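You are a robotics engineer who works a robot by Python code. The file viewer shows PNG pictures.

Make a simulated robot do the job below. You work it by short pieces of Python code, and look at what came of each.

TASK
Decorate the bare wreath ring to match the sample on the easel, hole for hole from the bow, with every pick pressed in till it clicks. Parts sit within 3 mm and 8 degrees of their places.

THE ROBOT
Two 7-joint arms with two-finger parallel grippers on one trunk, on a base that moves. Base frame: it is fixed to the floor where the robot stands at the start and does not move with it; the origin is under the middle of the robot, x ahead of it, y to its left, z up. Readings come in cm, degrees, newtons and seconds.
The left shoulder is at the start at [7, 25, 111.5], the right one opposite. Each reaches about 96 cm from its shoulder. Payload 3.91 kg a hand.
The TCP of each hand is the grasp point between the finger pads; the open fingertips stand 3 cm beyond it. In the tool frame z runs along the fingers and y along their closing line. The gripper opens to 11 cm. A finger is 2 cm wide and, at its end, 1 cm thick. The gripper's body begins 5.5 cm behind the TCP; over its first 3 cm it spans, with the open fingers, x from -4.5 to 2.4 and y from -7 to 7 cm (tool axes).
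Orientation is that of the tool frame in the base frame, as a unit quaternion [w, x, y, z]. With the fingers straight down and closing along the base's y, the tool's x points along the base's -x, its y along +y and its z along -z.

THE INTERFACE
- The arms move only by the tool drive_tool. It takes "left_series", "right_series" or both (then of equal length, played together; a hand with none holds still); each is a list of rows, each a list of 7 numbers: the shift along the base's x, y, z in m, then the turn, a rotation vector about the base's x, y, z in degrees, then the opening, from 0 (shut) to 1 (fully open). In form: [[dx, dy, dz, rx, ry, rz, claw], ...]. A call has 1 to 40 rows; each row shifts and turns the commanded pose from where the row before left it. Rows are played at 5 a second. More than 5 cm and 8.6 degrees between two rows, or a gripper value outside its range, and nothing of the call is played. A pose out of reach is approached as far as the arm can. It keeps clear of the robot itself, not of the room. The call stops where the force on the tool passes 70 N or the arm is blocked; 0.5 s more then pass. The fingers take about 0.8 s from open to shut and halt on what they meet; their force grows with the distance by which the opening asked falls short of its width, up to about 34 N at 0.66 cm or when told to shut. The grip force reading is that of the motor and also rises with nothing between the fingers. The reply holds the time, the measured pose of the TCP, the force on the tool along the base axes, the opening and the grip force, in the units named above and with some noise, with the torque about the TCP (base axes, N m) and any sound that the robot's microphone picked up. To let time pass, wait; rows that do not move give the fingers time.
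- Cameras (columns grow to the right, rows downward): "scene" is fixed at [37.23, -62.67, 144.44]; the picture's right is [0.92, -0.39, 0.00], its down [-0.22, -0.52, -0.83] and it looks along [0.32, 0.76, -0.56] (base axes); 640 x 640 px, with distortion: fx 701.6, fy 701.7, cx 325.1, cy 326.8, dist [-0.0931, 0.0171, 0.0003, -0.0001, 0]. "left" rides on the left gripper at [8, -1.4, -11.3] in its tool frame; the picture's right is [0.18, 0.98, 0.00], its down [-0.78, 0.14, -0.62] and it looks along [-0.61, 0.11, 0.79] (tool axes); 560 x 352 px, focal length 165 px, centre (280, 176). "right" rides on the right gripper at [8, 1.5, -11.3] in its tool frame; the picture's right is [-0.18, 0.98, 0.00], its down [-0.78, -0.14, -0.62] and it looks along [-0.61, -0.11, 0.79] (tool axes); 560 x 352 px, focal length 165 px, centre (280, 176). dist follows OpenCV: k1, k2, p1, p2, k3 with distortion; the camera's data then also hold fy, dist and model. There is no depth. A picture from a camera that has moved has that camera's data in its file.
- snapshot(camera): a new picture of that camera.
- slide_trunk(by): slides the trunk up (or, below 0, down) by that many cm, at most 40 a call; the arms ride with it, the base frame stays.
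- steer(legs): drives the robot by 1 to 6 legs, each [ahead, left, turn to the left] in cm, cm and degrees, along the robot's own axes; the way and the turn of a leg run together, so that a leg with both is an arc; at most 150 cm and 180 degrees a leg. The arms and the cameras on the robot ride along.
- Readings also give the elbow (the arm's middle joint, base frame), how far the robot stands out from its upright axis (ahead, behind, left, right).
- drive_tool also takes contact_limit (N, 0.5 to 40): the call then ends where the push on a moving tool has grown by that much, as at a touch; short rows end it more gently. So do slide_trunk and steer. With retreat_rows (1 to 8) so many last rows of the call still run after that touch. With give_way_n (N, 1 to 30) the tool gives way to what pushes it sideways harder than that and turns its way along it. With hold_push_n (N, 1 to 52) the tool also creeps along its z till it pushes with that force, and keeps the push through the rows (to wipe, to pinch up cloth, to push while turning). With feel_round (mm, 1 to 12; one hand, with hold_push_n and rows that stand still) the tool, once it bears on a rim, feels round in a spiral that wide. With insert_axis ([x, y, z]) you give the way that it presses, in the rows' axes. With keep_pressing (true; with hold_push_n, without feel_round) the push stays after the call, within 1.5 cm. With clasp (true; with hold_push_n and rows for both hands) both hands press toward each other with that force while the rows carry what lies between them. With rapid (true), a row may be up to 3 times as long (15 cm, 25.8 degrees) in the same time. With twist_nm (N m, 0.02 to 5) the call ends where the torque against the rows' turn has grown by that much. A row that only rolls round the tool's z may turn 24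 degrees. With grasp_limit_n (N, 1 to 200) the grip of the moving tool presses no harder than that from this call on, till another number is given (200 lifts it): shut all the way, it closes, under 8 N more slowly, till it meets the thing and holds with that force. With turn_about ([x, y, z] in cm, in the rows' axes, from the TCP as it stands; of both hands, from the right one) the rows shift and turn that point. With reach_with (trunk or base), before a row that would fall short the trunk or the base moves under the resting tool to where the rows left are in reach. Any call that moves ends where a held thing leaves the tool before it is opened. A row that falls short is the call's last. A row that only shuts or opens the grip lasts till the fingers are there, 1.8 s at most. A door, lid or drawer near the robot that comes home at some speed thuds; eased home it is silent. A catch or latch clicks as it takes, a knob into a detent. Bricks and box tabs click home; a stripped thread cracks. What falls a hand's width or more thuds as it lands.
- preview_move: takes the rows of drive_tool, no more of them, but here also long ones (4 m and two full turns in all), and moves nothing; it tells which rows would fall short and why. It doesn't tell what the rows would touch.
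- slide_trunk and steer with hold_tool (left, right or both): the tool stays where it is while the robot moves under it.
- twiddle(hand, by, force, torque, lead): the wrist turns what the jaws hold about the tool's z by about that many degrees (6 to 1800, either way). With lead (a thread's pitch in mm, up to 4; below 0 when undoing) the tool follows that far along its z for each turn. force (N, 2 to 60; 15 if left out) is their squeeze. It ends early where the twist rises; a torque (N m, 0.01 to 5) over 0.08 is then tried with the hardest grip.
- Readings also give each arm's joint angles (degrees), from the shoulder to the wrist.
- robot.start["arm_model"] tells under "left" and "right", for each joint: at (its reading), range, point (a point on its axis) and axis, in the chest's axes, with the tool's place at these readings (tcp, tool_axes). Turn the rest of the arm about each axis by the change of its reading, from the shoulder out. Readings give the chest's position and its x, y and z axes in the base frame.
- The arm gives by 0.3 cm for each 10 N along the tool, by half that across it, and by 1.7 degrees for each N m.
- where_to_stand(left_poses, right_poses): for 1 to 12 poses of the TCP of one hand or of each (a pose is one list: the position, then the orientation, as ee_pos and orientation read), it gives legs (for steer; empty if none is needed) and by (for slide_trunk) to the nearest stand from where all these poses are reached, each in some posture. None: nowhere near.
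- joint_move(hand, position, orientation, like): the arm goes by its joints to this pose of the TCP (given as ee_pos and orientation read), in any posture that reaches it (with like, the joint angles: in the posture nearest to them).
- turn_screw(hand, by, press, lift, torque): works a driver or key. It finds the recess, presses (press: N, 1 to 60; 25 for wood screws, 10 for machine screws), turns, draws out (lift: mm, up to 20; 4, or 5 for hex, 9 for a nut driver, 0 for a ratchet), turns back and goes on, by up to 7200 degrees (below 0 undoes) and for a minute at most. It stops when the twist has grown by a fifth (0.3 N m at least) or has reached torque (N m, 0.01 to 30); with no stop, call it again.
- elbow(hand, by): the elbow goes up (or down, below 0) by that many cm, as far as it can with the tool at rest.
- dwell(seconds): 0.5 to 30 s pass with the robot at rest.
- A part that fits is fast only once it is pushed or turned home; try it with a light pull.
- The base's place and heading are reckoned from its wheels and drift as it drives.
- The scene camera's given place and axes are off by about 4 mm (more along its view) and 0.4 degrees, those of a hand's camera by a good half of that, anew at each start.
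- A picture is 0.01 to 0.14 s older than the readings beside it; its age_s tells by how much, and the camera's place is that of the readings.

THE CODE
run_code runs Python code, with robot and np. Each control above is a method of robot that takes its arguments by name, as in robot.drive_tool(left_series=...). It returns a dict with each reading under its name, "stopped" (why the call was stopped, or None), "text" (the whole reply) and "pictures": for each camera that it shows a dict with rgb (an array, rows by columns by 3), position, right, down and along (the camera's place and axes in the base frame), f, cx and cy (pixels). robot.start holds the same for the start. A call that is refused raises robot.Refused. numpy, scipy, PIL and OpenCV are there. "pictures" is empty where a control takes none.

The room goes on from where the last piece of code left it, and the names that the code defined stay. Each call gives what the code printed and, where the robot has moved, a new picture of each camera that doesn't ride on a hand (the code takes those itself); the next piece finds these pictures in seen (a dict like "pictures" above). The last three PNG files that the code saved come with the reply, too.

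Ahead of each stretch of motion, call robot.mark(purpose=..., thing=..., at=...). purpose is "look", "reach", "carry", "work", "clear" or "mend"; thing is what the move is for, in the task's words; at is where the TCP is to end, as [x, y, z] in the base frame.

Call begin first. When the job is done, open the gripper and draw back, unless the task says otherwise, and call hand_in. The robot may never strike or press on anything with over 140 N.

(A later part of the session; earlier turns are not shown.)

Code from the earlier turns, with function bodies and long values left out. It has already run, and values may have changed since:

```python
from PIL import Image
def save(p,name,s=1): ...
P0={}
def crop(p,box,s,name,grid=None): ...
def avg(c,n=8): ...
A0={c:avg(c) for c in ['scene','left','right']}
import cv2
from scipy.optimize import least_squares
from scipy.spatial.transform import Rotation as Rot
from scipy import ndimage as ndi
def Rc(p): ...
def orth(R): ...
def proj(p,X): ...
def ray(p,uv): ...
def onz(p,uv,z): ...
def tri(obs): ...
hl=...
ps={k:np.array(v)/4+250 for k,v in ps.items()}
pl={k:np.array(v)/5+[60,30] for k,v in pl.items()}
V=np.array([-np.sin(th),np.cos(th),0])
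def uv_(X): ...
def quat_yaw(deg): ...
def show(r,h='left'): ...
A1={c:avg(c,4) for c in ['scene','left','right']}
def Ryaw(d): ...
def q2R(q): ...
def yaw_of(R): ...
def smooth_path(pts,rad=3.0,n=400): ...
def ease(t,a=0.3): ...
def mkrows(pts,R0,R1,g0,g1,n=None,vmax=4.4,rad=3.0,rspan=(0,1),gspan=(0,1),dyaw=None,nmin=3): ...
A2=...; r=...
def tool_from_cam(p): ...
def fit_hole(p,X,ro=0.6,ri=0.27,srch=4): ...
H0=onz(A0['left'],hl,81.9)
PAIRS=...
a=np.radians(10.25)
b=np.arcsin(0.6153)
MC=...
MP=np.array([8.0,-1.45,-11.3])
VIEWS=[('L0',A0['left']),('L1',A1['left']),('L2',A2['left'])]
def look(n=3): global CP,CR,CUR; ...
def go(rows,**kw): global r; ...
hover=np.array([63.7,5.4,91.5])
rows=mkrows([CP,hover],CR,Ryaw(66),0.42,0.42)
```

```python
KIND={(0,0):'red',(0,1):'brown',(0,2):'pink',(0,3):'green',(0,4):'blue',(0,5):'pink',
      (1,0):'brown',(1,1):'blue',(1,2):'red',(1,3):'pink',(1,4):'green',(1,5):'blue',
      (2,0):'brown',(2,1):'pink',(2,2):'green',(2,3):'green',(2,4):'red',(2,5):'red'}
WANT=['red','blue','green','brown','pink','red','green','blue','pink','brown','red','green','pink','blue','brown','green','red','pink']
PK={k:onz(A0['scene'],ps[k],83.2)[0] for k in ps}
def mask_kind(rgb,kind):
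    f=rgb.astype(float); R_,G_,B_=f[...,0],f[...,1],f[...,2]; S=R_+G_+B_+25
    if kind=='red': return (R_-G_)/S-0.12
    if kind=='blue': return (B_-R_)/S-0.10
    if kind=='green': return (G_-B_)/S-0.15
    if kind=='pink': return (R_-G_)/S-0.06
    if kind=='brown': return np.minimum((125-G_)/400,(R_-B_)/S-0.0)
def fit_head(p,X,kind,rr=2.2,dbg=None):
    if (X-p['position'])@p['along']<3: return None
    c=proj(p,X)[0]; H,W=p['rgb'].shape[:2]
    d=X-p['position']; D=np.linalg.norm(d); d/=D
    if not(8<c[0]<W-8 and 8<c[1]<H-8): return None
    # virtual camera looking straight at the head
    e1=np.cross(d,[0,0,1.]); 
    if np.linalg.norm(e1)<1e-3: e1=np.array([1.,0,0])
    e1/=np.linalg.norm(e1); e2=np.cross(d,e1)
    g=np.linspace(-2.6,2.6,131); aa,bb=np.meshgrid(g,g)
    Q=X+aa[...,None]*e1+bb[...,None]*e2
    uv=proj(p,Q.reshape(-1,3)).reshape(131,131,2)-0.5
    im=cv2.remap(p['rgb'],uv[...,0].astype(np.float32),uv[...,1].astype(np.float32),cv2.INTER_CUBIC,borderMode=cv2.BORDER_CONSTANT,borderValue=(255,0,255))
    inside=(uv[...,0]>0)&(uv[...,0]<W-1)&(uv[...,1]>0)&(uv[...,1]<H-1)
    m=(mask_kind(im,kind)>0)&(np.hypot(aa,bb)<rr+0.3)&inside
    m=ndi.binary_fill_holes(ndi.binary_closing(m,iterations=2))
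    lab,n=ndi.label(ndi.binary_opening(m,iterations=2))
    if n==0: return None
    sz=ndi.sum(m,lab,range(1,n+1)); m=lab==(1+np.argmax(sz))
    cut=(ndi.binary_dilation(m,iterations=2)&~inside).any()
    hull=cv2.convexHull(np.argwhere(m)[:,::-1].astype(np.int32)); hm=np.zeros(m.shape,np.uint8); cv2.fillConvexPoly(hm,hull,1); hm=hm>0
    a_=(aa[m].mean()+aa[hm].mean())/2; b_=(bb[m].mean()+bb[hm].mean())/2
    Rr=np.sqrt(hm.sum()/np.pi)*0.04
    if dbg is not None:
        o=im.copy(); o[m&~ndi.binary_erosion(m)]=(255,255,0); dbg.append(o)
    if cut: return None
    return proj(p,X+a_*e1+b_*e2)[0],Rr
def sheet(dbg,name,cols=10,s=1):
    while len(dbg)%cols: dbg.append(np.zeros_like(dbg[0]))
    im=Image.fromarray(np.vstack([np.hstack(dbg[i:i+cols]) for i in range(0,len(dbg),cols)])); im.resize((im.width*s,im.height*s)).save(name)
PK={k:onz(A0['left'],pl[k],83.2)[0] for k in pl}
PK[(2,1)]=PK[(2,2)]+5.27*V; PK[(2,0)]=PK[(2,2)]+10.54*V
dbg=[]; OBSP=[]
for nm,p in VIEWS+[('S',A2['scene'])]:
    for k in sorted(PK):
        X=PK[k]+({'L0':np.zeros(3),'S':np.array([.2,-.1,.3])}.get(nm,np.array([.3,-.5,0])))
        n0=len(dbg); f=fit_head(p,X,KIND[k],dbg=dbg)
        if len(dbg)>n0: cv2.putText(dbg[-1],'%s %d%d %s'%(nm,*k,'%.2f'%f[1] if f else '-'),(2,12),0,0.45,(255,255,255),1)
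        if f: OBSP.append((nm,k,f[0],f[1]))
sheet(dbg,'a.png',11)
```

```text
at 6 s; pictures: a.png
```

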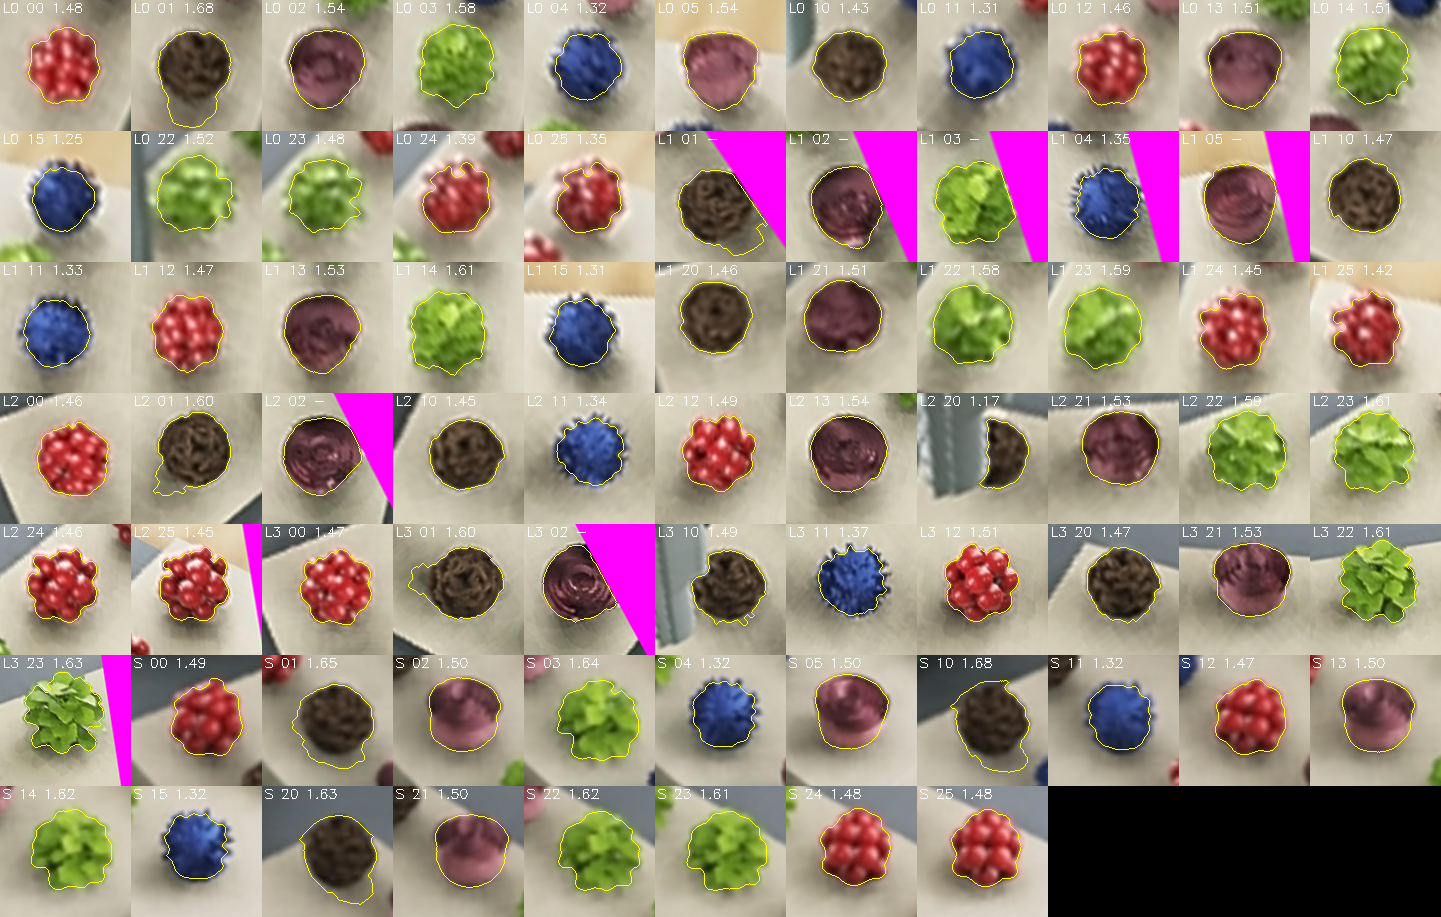

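```python
def mask_kind(rgb,kind):
    f=rgb.astype(float); R_,G_,B_=f[...,0],f[...,1],f[...,2]; S=R_+G_+B_+25
    if kind=='red': return (R_-G_)/S-0.12
    if kind=='blue': return (B_-R_)/S-0.06
    if kind=='green': return (G_-B_)/S-0.15
    if kind=='pink': return (R_-G_)/S-0.06
    if kind=='brown': return np.minimum((85-G_)/400,(R_-B_)/S+0.01)
RNOM={'red':1.47,'blue':1.40,'green':1.6,'pink':1.52,'brown':1.39}
CAMS={nm:p for nm,p in VIEWS}; CAMS['S']=A2['scene']
OBSP=[];OBSH=[]
for nm,p in CAMS.items():
    off={'L0':np.zeros(3),'S':np.array([.2,-.1,.3])}.get(nm,np.array([.3,-.5,0]))
    for k in sorted(PK):
        f=fit_head(p,PK[k]+off,KIND[k])
        if f and abs(f[1]-RNOM[KIND[k]])<0.1 and (nm,k)!=('L3',(1,0)): OBSP.append((nm,k,f[0]))
    for k in range(18):
        f=fit_hole(p,H0[k]+(np.array([.55,0,.2]) if nm=='S' else off),srch=3)
        if f and f[1]>(0.7 if nm=='S' else 0.84): OBSH.append((nm,k,f[0]))
print(len(OBSP),len(OBSH))
KINDS=['red','blue','green','pink','brown']
def corr_cam(p,d6,w6=None,odo=None):
    # d6 in the tool frame (hand) or the base frame (scene); w6 base-frame jitter
    q=dict(p); Rm=orth(Rc(p)); pos=p['position']
    if 'dist' in p:
        Rm=Rm@Rot.from_rotvec(d6[3:],degrees=True).as_matrix().T; pos=pos+d6[:3]
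    else:
        T,Rt=tool_from_cam(p); 
        if w6 is not None: T=T+w6[:3]; Rt=Rot.from_rotvec(w6[3:],degrees=True)*Rt
        Rt=Rt.as_matrix()
        pos=T+Rt@(MP+d6[:3]); Rm=(Rt@Rot.from_rotvec(d6[3:],degrees=True).as_matrix()@MC.T).T
        if odo is not None:
            Z=Rot.from_euler('z',odo[2],degrees=True).as_matrix(); c=np.array([65,10,0.])
            pos=Z@(pos-c)+c+[odo[0],odo[1],0]; Rm=Rm@Z.T
    q['position']=pos; q['right'],q['down'],q['along']=Rm; return q
def unpack(x,names):
    m={}; i=0
    for n,s in [('hand',6),('scene',6),('odo',3),('ring',6),('grid',5),('zk',5),('jp',36),('jh',36),('w',6*len(names))]:
        m[n]=x[i:i+s]; i+=s
    m['w']=dict(zip(names,m['w'].reshape(-1,6))); return m
def holes_of(m):
    cx,cy,z,R_,a0,st=m['ring']; a=np.radians(a0-st*(np.arange(18)-8.5))
    return np.c_[cx+R_*np.cos(a),cy+R_*np.sin(a),np.full(18,z)]+np.c_[m['jh'].reshape(18,2),np.zeros(18)]
def picks_of(m):
    gx,gy,ga,du,dv=m['grid']; a=np.radians(ga); u=np.array([np.cos(a),np.sin(a)]); v=np.array([-u[1],u[0]]); J=m['jp'].reshape(3,6,2)
    return {(i,j):np.r_[[gx,gy]+(i-1)*du*u-(j-2.5)*dv*v+J[i,j],m['zk'][KINDS.index(KIND[i,j])]] for i in range(3) for j in range(6)}
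def cam_of(m,nm):
    if nm[0]=='S': return corr_cam(CAMS[nm],m['scene'])
    return corr_cam(CAMS[nm],m['hand'],m['w'][nm],m['odo'] if nm=='L0' else None)
M=None
def bundle(sjp=0.03,sjh=0.02,verbose=True,sw=(0.07,0.08)):
    global M,HOLES,PICKS
    names=[n for n in CAMS if n[0]!='S']
    if M is None: x0=np.r_[np.zeros(15),68,29.5,81.9,12.4,10.3,17.2,73,-6.9,10.3,7,5.27,[83.2]*5,np.zeros(72+6*len(names))]
    else: x0=np.r_[np.concatenate([M[n] for n in ['hand','scene','odo','ring','grid','zk','jp','jh']]),np.concatenate([M['w'].get(n,np.zeros(6)) for n in names])]
    byH={n:[(k,uv) for a,k,uv in OBSH if a==n] for n in CAMS}; byP={n:[(k,uv) for a,k,uv in OBSP if a==n] for n in CAMS}
    def res(x,rep=False):
        m=unpack(x,names); Hs=holes_of(m); Ps=picks_of(m); out=[]
        for n in CAMS:
            c=cam_of(m,n)
            if byH[n]:
                e=proj(c,Hs[[k for k,_ in byH[n]]])-np.array([u for _,u in byH[n]]); out.append(e.ravel()/0.15)
                if rep: print(n,'holes',len(e),'rms',np.sqrt((e**2).mean(0)),end='  ')
            if byP[n]:
                X=np.array([Ps[k] for k,_ in byP[n]]); e=proj(c,X)-np.array([u for _,u in byP[n]])
                dep=(X-c['position'])@c['along']; sg=np.hypot(0.15,0.05*c['f']/dep*np.linalg.norm(X-c['position'],axis=1)/dep*np.array([1.8 if KIND[k]=='pink' else 1 for k,_ in byP[n]]))
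                out.append((e/sg[:,None]).ravel())
                if rep: print(n,'picks',len(e),'rms',np.sqrt((e**2).mean(0)),'norm',np.sqrt(((e/sg[:,None])**2).mean()).round(2),end='')
            if rep: print(' w',m['w'].get(n))
        out+= [m['hand']/[.2,.2,.2,.25,.25,.25],m['scene']/[.8,.8,.5,.5,.5,.8],m['odo']/[1,1,1],m['jp']/sjp,m['jh']/sjh]
        out+=[m['w'][n]/([sw[0]]*3+[sw[1]]*3) for n in names]
        return np.concatenate(out)
    s=least_squares(res,x0,loss='soft_l1',f_scale=2.0,x_scale='jac',max_nfev=25)
    M=unpack(s.x,names); HOLES=holes_of(M); PICKS=picks_of(M)
    cov=np.linalg.inv(s.jac.T@s.jac); SD=unpack(np.sqrt(np.diag(cov)),names)
    if verbose: res(s.x,True)
    with np.printoptions(precision=3):
        for n in ['hand','scene','odo','ring','grid','zk']: print(n,M[n],'+-',SD[n])
    print('cost',s.cost,len(s.fun))
bundle(sjp=0.15,sjh=0.1)
print(M['jp'].reshape(18,2).T); print(M['jh'].reshape(18,2).T)
bundle()
print(PICKS[0,0],HOLES[0])
```

```text
61 57
L0 holes 18 rms [0.06 0.05]  L0 picks 13 rms [0.14 0.14] norm 0.41 w [ 0.   -0.   -0.02  0.    0.01  0.  ]
L1 holes 15 rms [0.04 0.04]  L1 picks 12 rms [0.14 0.09] norm 0.29 w [-0.02 -0.04 -0.02 -0.06 -0.    0.05]
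L2 holes 9 rms [0.08 0.19]  L2 picks 11 rms [0.17 0.13] norm 0.3 w [-0.    0.1   0.05  0.04  0.01 -0.05]
L3 holes 2 rms [0.04 0.16]  L3 picks 8 rms [0.13 0.13] norm 0.21 w [ 0.01 -0.03 -0.01  0.01 -0.   -0.  ]
S holes 13 rms [0.04 0.05]  S picks 17 rms [0.18 0.17] norm 0.37 w None
hand [-0.119 -0.026  0.057  0.128 -0.173  0.052] +- [0.107 0.108 0.192 0.091 0.105 0.222]
scene [ 0.229 -0.982  0.355 -0.005  0.127  0.137] +- [0.316 0.305 0.256 0.07  0.081 0.229]
odo [ 0.518 -0.278 -0.026] +- [0.139 0.137 0.105]
ring [68.092 29.484 82.248 12.463 10.517 17.14 ] +- [0.164 0.165 0.25  0.057 0.254 0.03 ]
grid [73.296 -6.84  10.395  6.981  5.279] +- [0.105 0.103 0.303 0.054 0.031]
zk [83.11  83.222 83.018 83.278 83.057] +- [0.25  0.251 0.249 0.253 0.252]
cost 23.264892433184244 347
[[ 0.    0.01 -0.   -0.   -0.02  0.02  0.04 -0.04 -0.01  0.    0.01  0.    0.03  0.03 -0.02 -0.01 -0.03 -0.02]
 [ 0.01  0.05 -0.05 -0.04  0.01 -0.03 -0.01  0.02  0.03 -0.06 -0.03  0.03  0.03 -0.03  0.02  0.    0.04  0.04]]
[[ 0.01  0.01  0.    0.   -0.02 -0.01 -0.01 -0.01 -0.    0.    0.02 -0.   -0.   -0.   -0.01 -0.    0.    0.01]
 [ 0.01  0.   -0.    0.   -0.01 -0.   -0.01  0.01  0.01  0.   -0.   -0.01  0.   -0.01 -0.01  0.01 -0.    0.01]]
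L0 holes 18 rms [0.06 0.05]  L0 picks 13 rms [0.19 0.14] norm 0.51 w [ 0.   -0.   -0.02  0.02  0.    0.  ]
L1 holes 15 rms [0.03 0.03]  L1 picks 12 rms [0.2  0.13] norm 0.38 w [-0.01 -0.04 -0.02 -0.06  0.    0.04]
L2 holes 9 rms [0.09 0.2 ]  L2 picks 11 rms [0.26 0.17] norm 0.36 w [-0.    0.11  0.05  0.03  0.01 -0.05]
L3 holes 2 rms [0.04 0.18]  L3 picks 8 rms [0.18 0.13] norm 0.25 w [ 0.01 -0.04 -0.01  0.01 -0.    0.  ]
S holes 13 rms [0.04 0.05]  S picks 17 rms [0.21 0.25] norm 0.44 w None
hand [-0.11  -0.021  0.062  0.128 -0.18   0.048] +- [0.104 0.105 0.192 0.083 0.095 0.222]
scene [ 0.185 -0.989  0.395 -0.023  0.121  0.124] +- [0.311 0.305 0.248 0.06  0.074 0.228]
odo [ 0.513 -0.288 -0.021] +- [0.139 0.137 0.104]
ring [68.088 29.489 82.238 12.465 10.519 17.142] +- [0.159 0.161 0.249 0.051 0.229 0.01 ]
grid [73.29  -6.832 10.382  6.983  5.279] +- [0.098 0.096 0.236 0.033 0.023]
zk [83.091 83.203 83.004 83.276 83.071] +- [0.249 0.25  0.249 0.252 0.251]
cost 28.731732283046092 347
[64.04  4.89 83.09] [56.68 34.52 82.24]
at 6 s; pictures: none, as the robot has not moved
```

```python
C={n:cam_of(M,n) for n in CAMS}
print('board corner',*tri([(C['L2'],np.array([790,186])/2.5),(C['L3'],np.array([767,329])/2.5),(C['L0'],np.array((755,240))/5+[60,30])]))
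print('board corner2',*tri([(C['S'],np.array((741,1261))/4+250),(C['L0'],np.array((31,246))/5+[60,30])]))
print('board corner3',*tri([(C['L3'],np.array((481,446))/2.5),(C['L1'],np.array((564,216))/2),(C['L0'],np.array((842,628))/5+[60,30])]))
print('mat',*tri([(C['S'],np.array((1237,943))/2),(C['L0'],np.array((405,742))/5+[60,30]),(C['L2'],np.array((150,224))/2.5),(C['L1'],np.array((340,288))/2)]))
from PIL import ImageDraw
def tool_cam():
    d6=M['hand']; Rm=(Rot.from_rotvec(d6[3:],degrees=True).as_matrix()@MC.T).T
    return {'position':MP+d6[:3],'right':Rm[0],'down':Rm[1],'along':Rm[2],'f':CUR['f'],'cx':280.,'cy':176.}
def overlay(p,cam,box,s,lines=(),pts=(),name=None):
    im=Image.fromarray(p['rgb']).crop(box); im=im.resize((int(im.width*s),int(im.height*s)),Image.BICUBIC); d=ImageDraw.Draw(im)
    for L in lines:
        uv=(proj(cam,np.array(L))-box[:2])*s; d.line([tuple(u) for u in uv],fill=(255,255,0),width=1)
    for X in pts:
        u=(proj(cam,np.array(X))[0]-box[:2])*s; d.line([(u[0]-5,u[1]),(u[0]+5,u[1])],fill=(0,255,255)); d.line([(u[0],u[1]-5),(u[0],u[1]+5)],fill=(0,255,255))
    if name: im.save(name)
    return im
def fing(w): return [[(1,s*w/2,-2),(1,s*w/2,3),(-1,s*w/2,3),(-1,s*w/2,-2)] for s in(1,-1)]+[[(1,s*w/2,3),(1,s*(w/2+1),3)] for s in (1,-1)]
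overlay(CUR,tool_cam(),(215,105,345,205),10,fing(4.6),name='a.png')
overlay(A0['left'],tool_cam(),(170,110,390,210),7,fing(11.0),name='b.png')
crop(avg('scene'),(255,300,365,420),10,'c.png')
```

```text
board corner [60.55  7.33 81.53] [array([-0.24,  0.12]), array([-0.08,  0.22]), array([-0.08, -0.29])]
board corner2 [ 66.49 -24.48  81.62] [array([ 0.48, -0.26]), array([-0.03, -0.29])]
board corner3 [80.17 10.96 81.72] [array([0.12, 0.08]), array([-0.17, -0.01]), array([0.08, 0.03])]
mat [ 96.65 -19.9   79.29] [array([ 0.25, -0.38]), array([-0.37,  0.24]), array([ 0.15, -1.08]), array([0.63, 0.19])]
at 6 s; pictures: a.png, b.png, c.png
```

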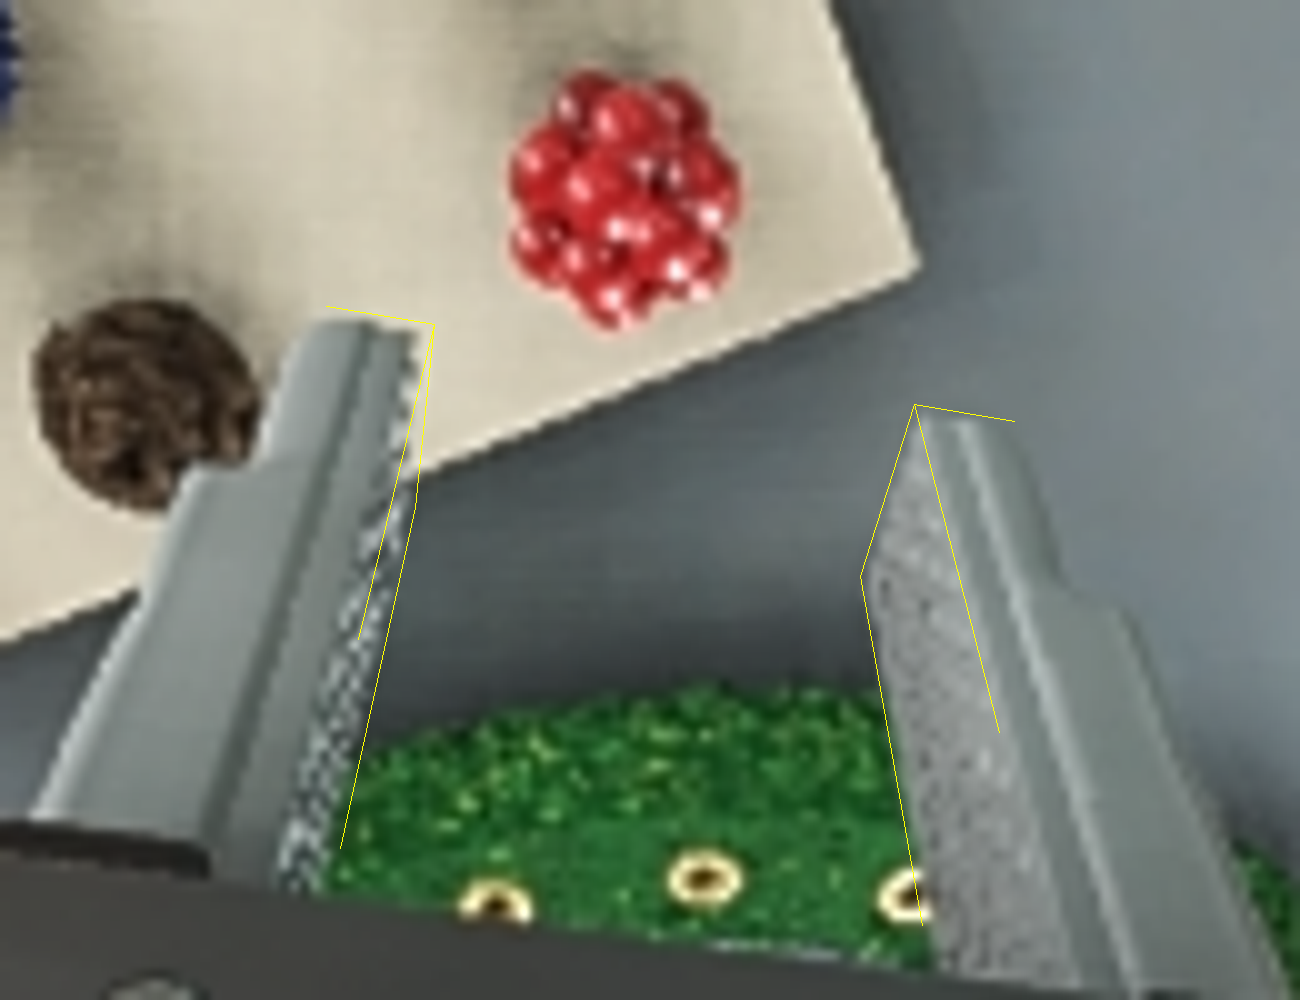

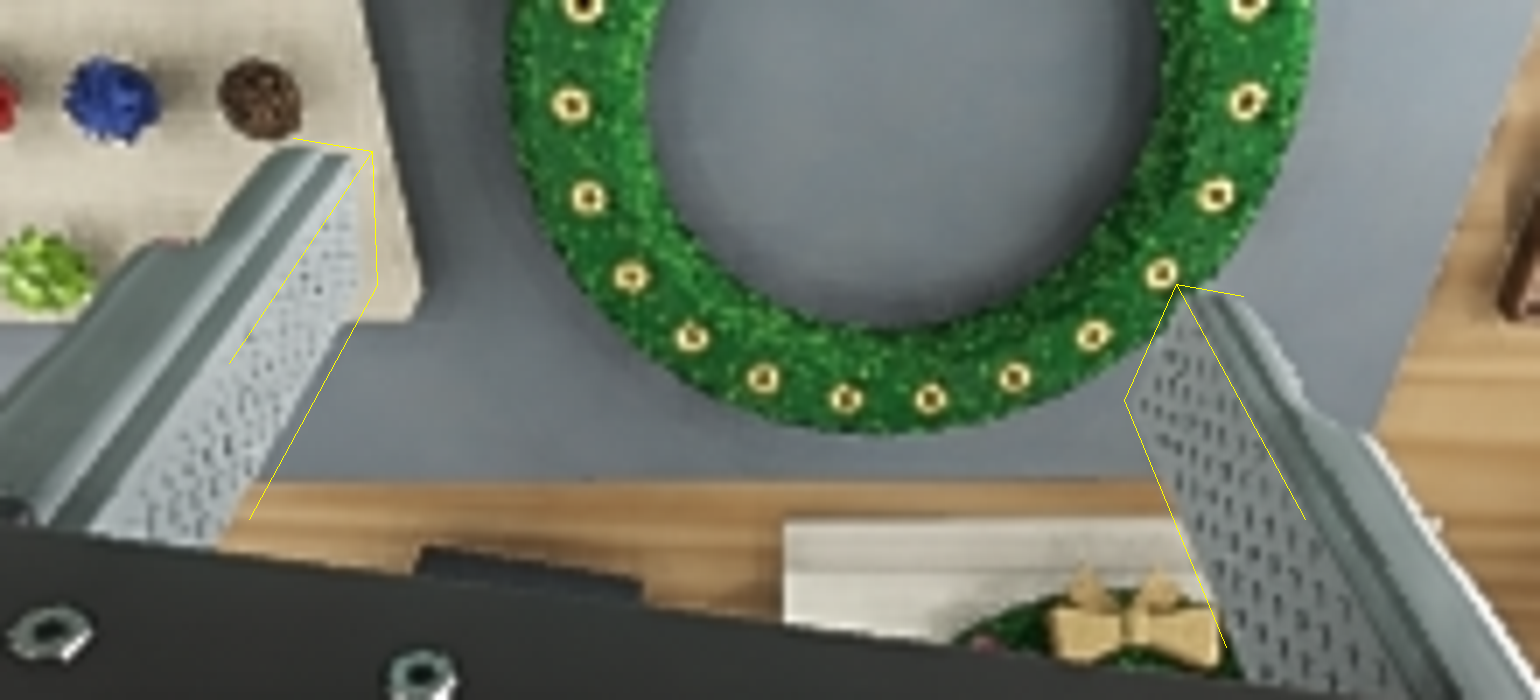

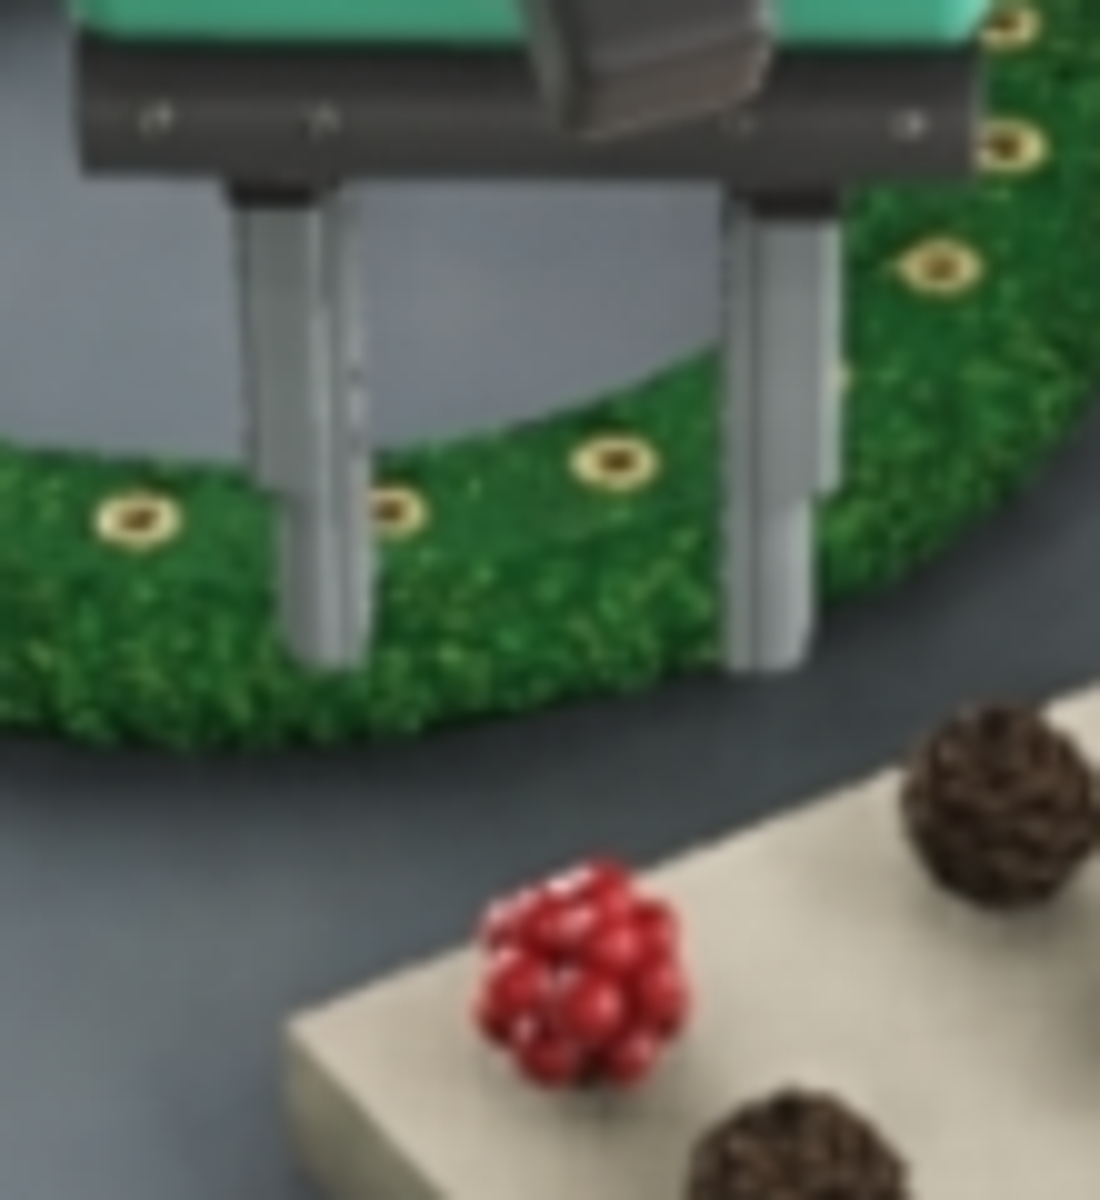

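```python
def est():
    global EP,ER
    EP=(CP+np.array(r['left_ee_pos']))/2
    ER=Rot.concatenate([CR,q2R(r['left_orientation'])]).mean()
    return EP
est(); print(EP)
tgt=np.r_[PICKS[0,0][:2],85.1]
rows=mkrows([EP,tgt+[0,0,3.5],tgt],ER,Ryaw(66),0.42,0.42,n=5,rad=1.0,rspan=(0,.5))
go(rows); est()
CAMS['L4']=CUR
dbg=[]; f=fit_head(corr_cam(CUR,M['hand']),PICKS[0,0],'red',dbg=dbg); print(f)
tc=tool_cam(); print('head in tool',onz(tc,f[0],EP[2]-83.09))
overlay(CUR,tc,(215,105,345,205),10,fing(4.6),pts=[(0,0,EP[2]-83.09)],name='a.png')
crop(avg('scene'),(255,320,365,430),10,'c.png')
```

```text
[63.72  5.42 91.67]
t 7.9 stop None pos [63.91, 4.97, 84.96] q [0.001, -0.546, 0.838, 0.001] F [0.5, 0.5, 0.0] T [0.0, 0.01, 0.01] w 4.6 gf 0.0
    tcp [63.95  4.85 85.08] yaw 66.13 tilt [ 0.   -0.03]
(array([280.25, 155.4 ]), np.float64(1.4781336403605525))
head in tool [[ 0.1  -0.08  1.93]]
at 8 s; pictures: scene, a.png, c.png
```

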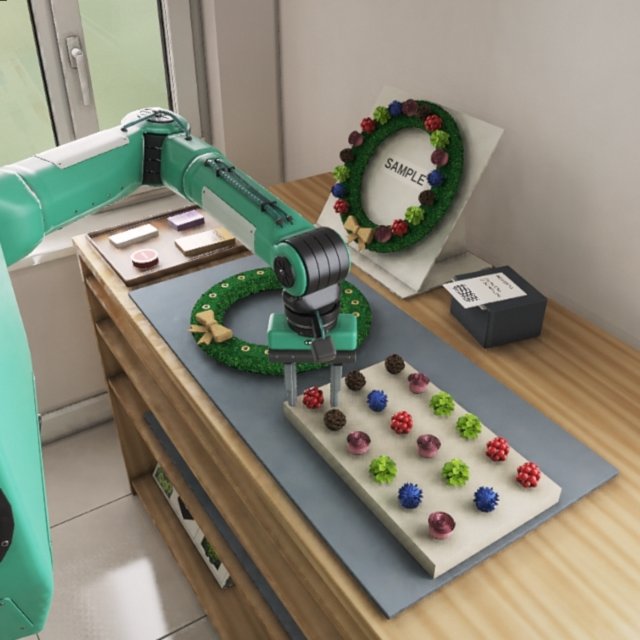

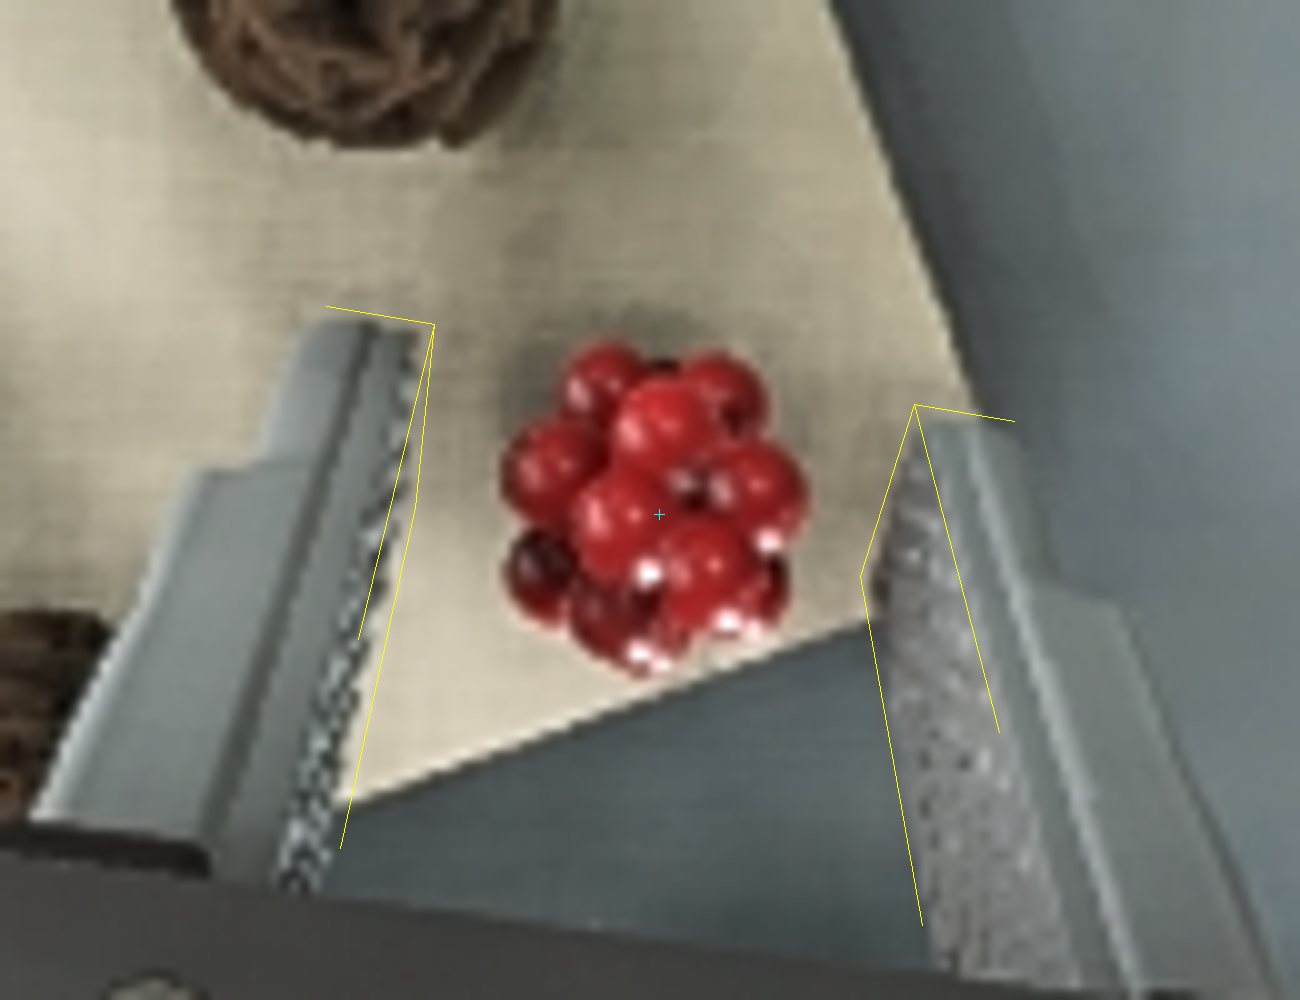

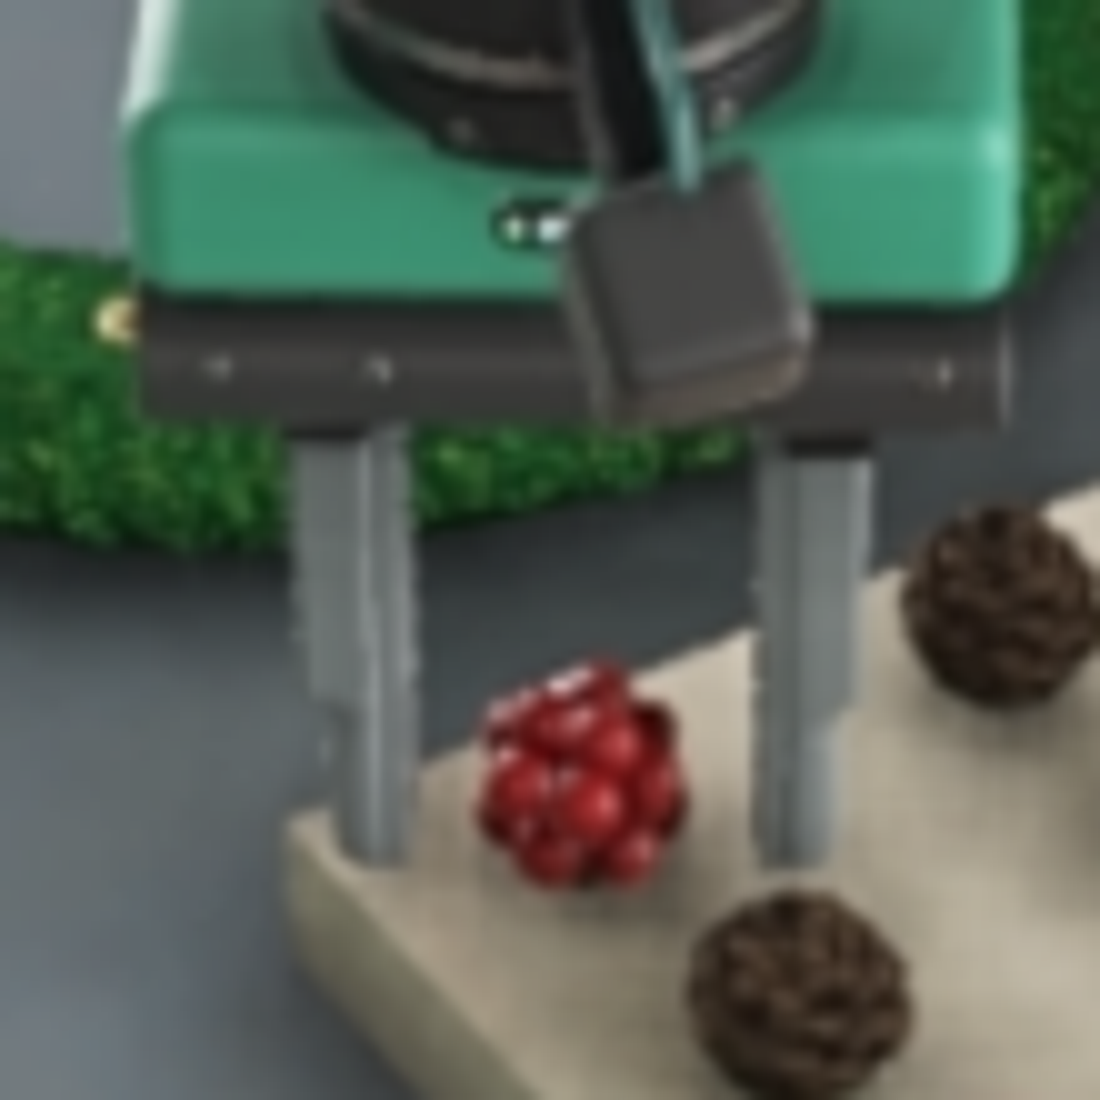

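```python
go([[0,0,0,0,0,0,0.0]],grasp_limit_n=25); est()
f=fit_head(corr_cam(CUR,M['hand']),PICKS[0,0],'red'); print(f, onz(tc,f[0],1.93))
im1=overlay(CUR,tc,(235,115,325,195),8,fing(r['left_grip_width']),pts=[(0,0,1.93)]); G0=CUR; ZG=EP[2]
if 2.0<r['left_grip_width']<3.4:
    robot.mark(purpose='carry',thing='red berry pick',at=[*HOLES[0][:2].round(1).tolist(),85.7])
    go([[0,0,d/100,0,0,0,0] for d in (0.4,1.0,1.5,1.5,1.0)],contact_limit=12); est()
    im2=overlay(CUR,tc,(235,115,325,195),8,fing(r['left_grip_width']),pts=[(0,0,1.93)])
    Image.fromarray(np.hstack([np.array(im1),np.array(im2)])).save('a.png')
    S5=avg('scene'); crop(S5,(270,335,360,430),12,'c.png')
```

```text
t 8.9 stop None pos [63.91, 4.98, 84.98] q [-0.001, -0.546, 0.838, -0.003] F [0.4, 0.1, 0.1] T [0.0, 0.0, -0.01] w 2.84 gf 22.6
    tcp [64.01  4.91 85.21] yaw 66.12 tilt [-0.24 -0.25]
(array([280.17, 155.35]), np.float64(1.4872362748110755)) [[ 0.1  -0.09  1.93]]
t 11.5 stop None pos [63.99, 4.84, 90.6] q [0.0, -0.546, 0.838, -0.002] F [0.3, -0.3, -0.4] T [0.01, 0.01, 0.0] w 2.84 gf 22.4
    tcp [64.01  4.74 90.69] yaw 66.05 tilt [-0.12 -0.12]
at 12 s; pictures: scene, a.png, c.png
```

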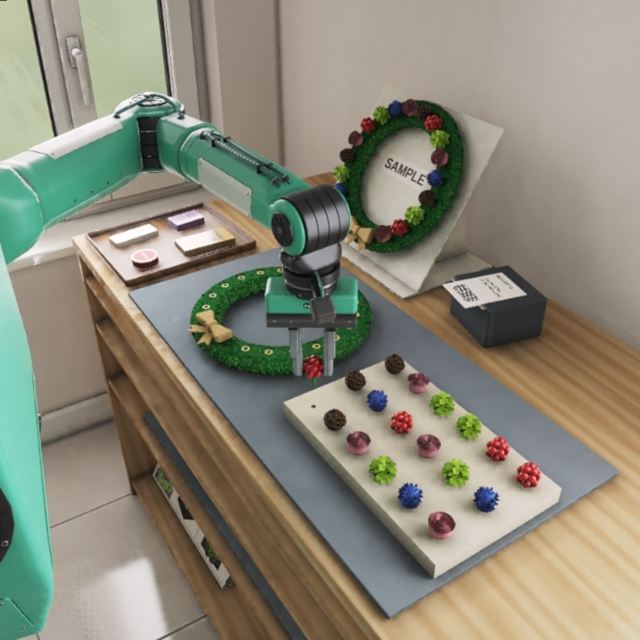

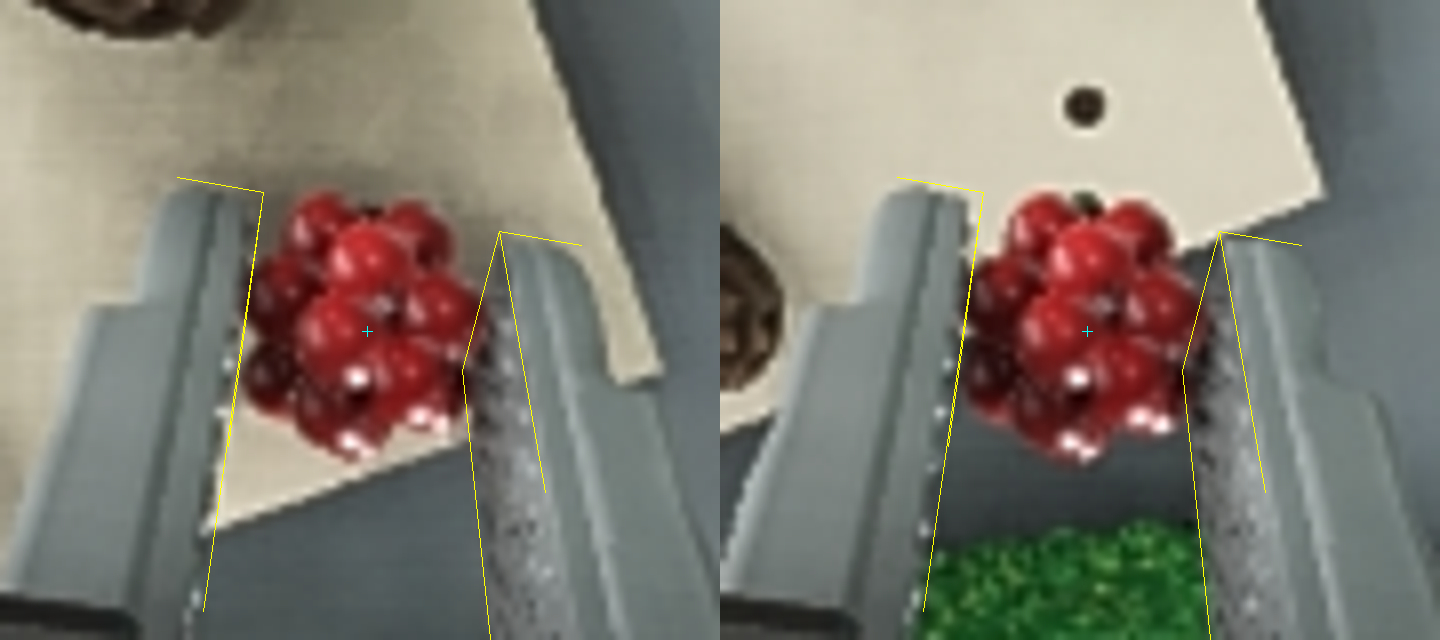

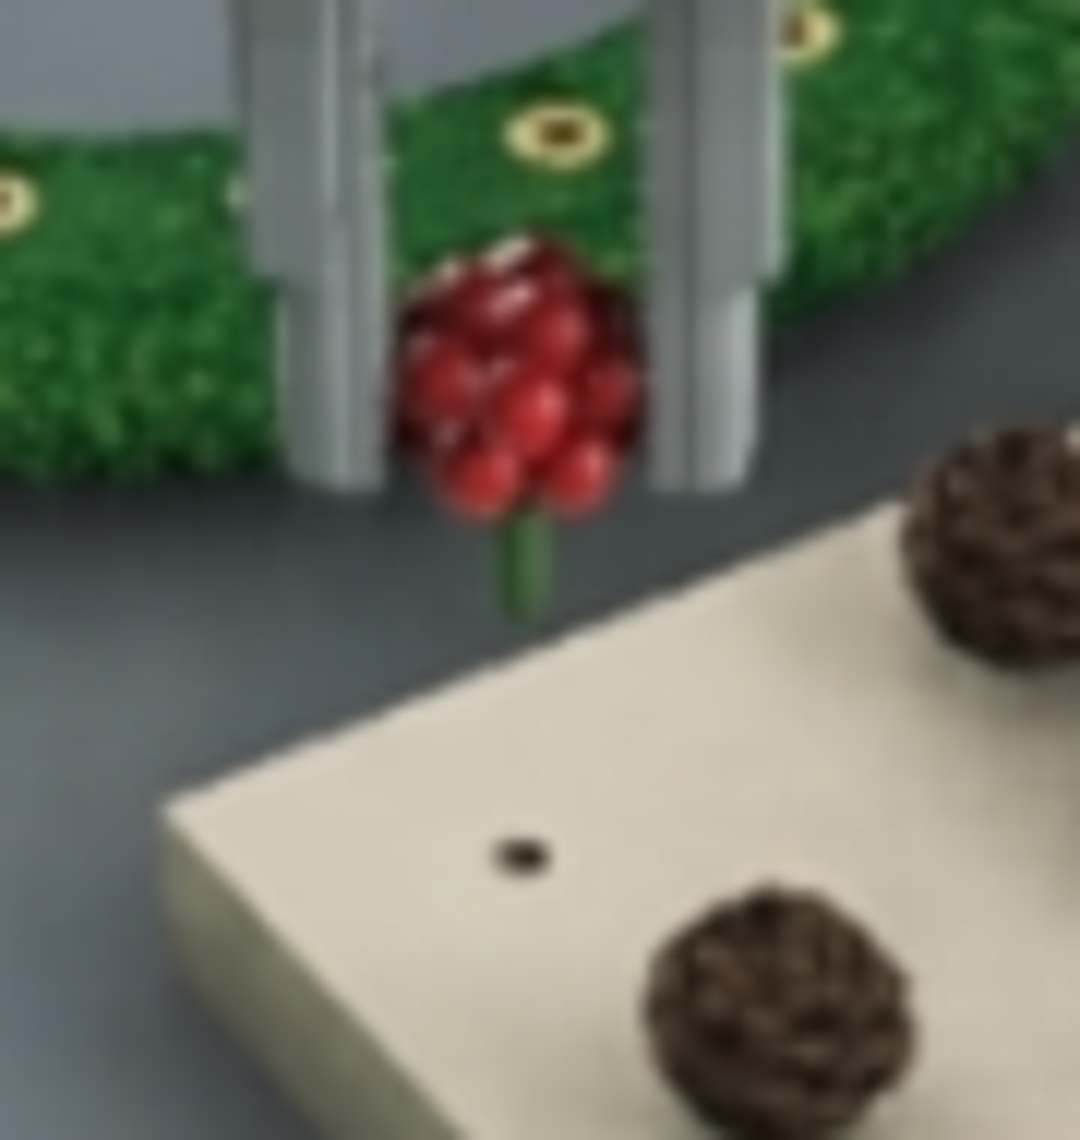

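```python
CAMS['L5']=CUR
cS=cam_of(M,'S'); cL=corr_cam(CUR,M['hand'])
print('board hole',*tri([(cS,np.array([522,857])/12+[270,335]),(cL,np.array([1085-720,106])/8+[235,115])]))
d=ray(cS,np.array([521,622])/12+[270,335])[0]; t=((EP-cS['position'])[:2]@d[:2])/(d[:2]@d[:2]); print('tip',cS['position']+t*d, EP)
d=ray(cS,np.array([522,375])/12+[270,335])[0]; t=((EP-cS['position'])[:2]@d[:2])/(d[:2]@d[:2]); print('head',cS['position']+t*d)
print('bow knot',*tri([(cam_of(M,'L0'),np.array([695,275])/10+[235,45]),(cam_of(M,'L2'),np.array([985,367])/2.5)]))
print('bow corner',*tri([(cam_of(M,'L0'),np.array([850,370])/10+[235,45]),(cam_of(M,'L2'),np.array([979,404])/2.5)]))
def fit_dot(p,X,ro=0.3,srch=3):
    q=dict(p); q['rgb']=255-p['rgb']; return fit_hole(q,X,ro=ro,ri=-1,srch=srch)
BZ=81.6
for c in (cL,dict(cS,rgb=S5['rgb'])):
    X=np.r_[PICKS[0,0][:2],BZ]; f=fit_dot(c,X); print(f, onz(c,f[0],BZ))
save(CUR,'a.png',2.5)
```

```text
board hole [64.06  4.86 81.67] [array([0.17, 0.02]), array([0.18, 0.04])]
tip [64.03  4.77 85.21] [64.    4.79 90.64]
head [64.08  4.76 88.69]
bow knot [55.64 27.23 83.43] [array([-0.1 , -0.77]), array([-0.54,  0.61])]
bow corner [56.89 31.18 82.73] [array([-0.02, -0.25]), array([-0.16,  0.18])]
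(array([280.64, 128.36]), np.float64(0.9799508539554401)) [[64.09  4.9  81.6 ]]
(array([313.6 , 406.44]), np.float64(0.9741903374113853)) [[64.08  4.94 81.6 ]]
at 12 s; pictures: a.png
```

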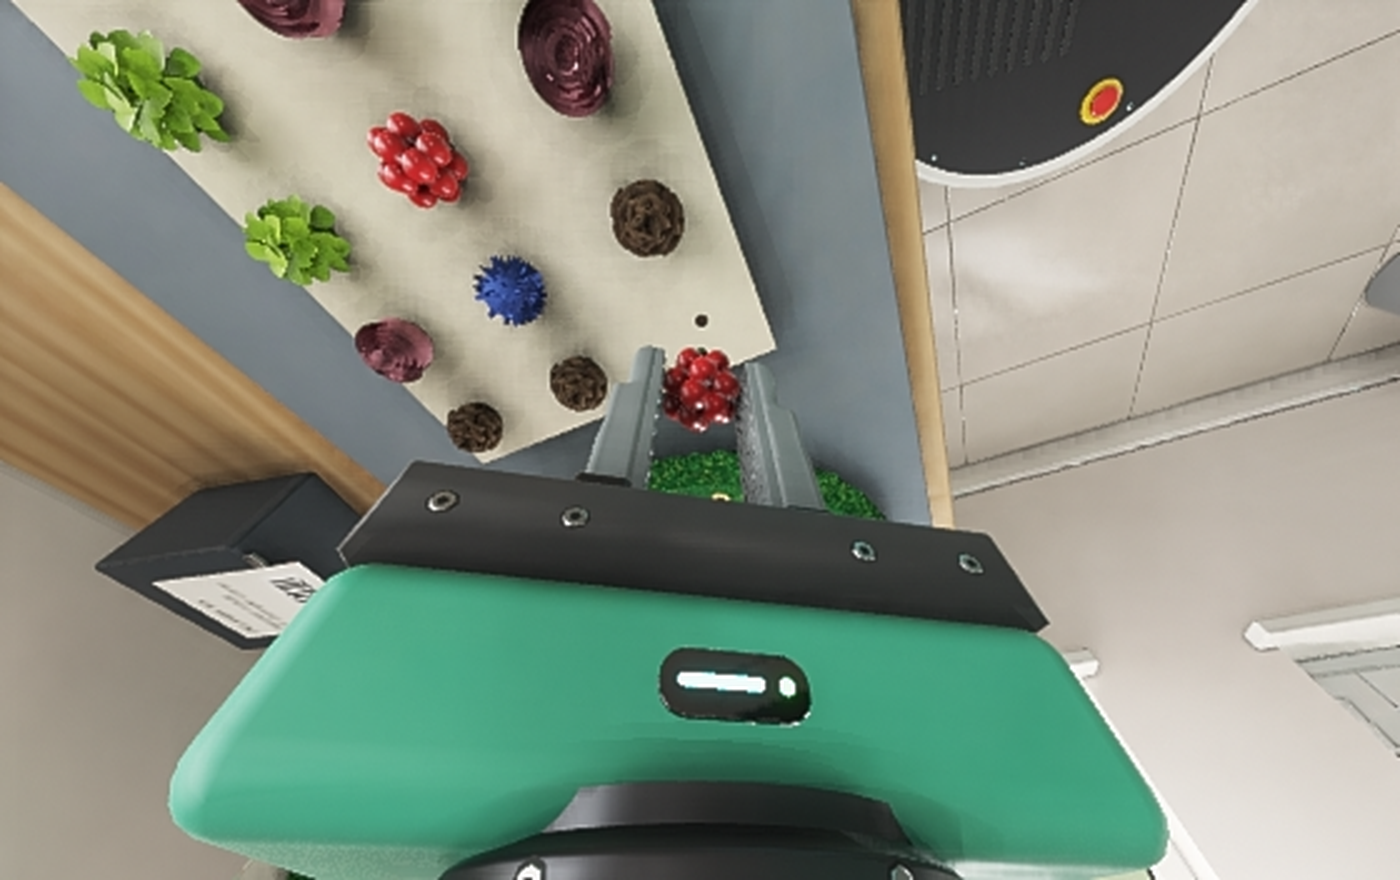

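```python
TIP=5.43
def hole_tcp(k,yaw,off):  # TCP xy that puts the stem (off in tool axes) over hole k
    return HOLES[k][:2]-Ryaw(yaw).apply([off[0],off[1],0])[:2]
hv=np.r_[hole_tcp(0,66,(0.1,-0.09)),HOLES[0][2]+TIP+2.6]
rows=mkrows([EP,(EP+hv)/2+[0,0,3.0],hv],ER,Ryaw(66),0,0,rad=15)
print(len(rows),robot.preview_move(left_series=rows)['text'])
go(rows); est(); print(hv,EP)
CAMS['L6']=CUR
save(CUR,'a.png',2.5)
S6=avg('scene'); crop(S6,(160,240,260,350),10,'c.png')
```

```text
11 every row is in reach
t 14.6 stop None pos [56.84, 34.84, 89.91] q [-0.001, -0.546, 0.838, -0.003] F [0.9, 0.5, 0.1] T [0.02, 0.02, -0.01] w 2.84 gf 22.6
    tcp [56.73 34.82 89.91] yaw 66.13 tilt [-0.26 -0.12]
[56.64 34.65 90.27] [56.79 34.83 89.91]
at 15 s; pictures: scene, a.png, c.png
```

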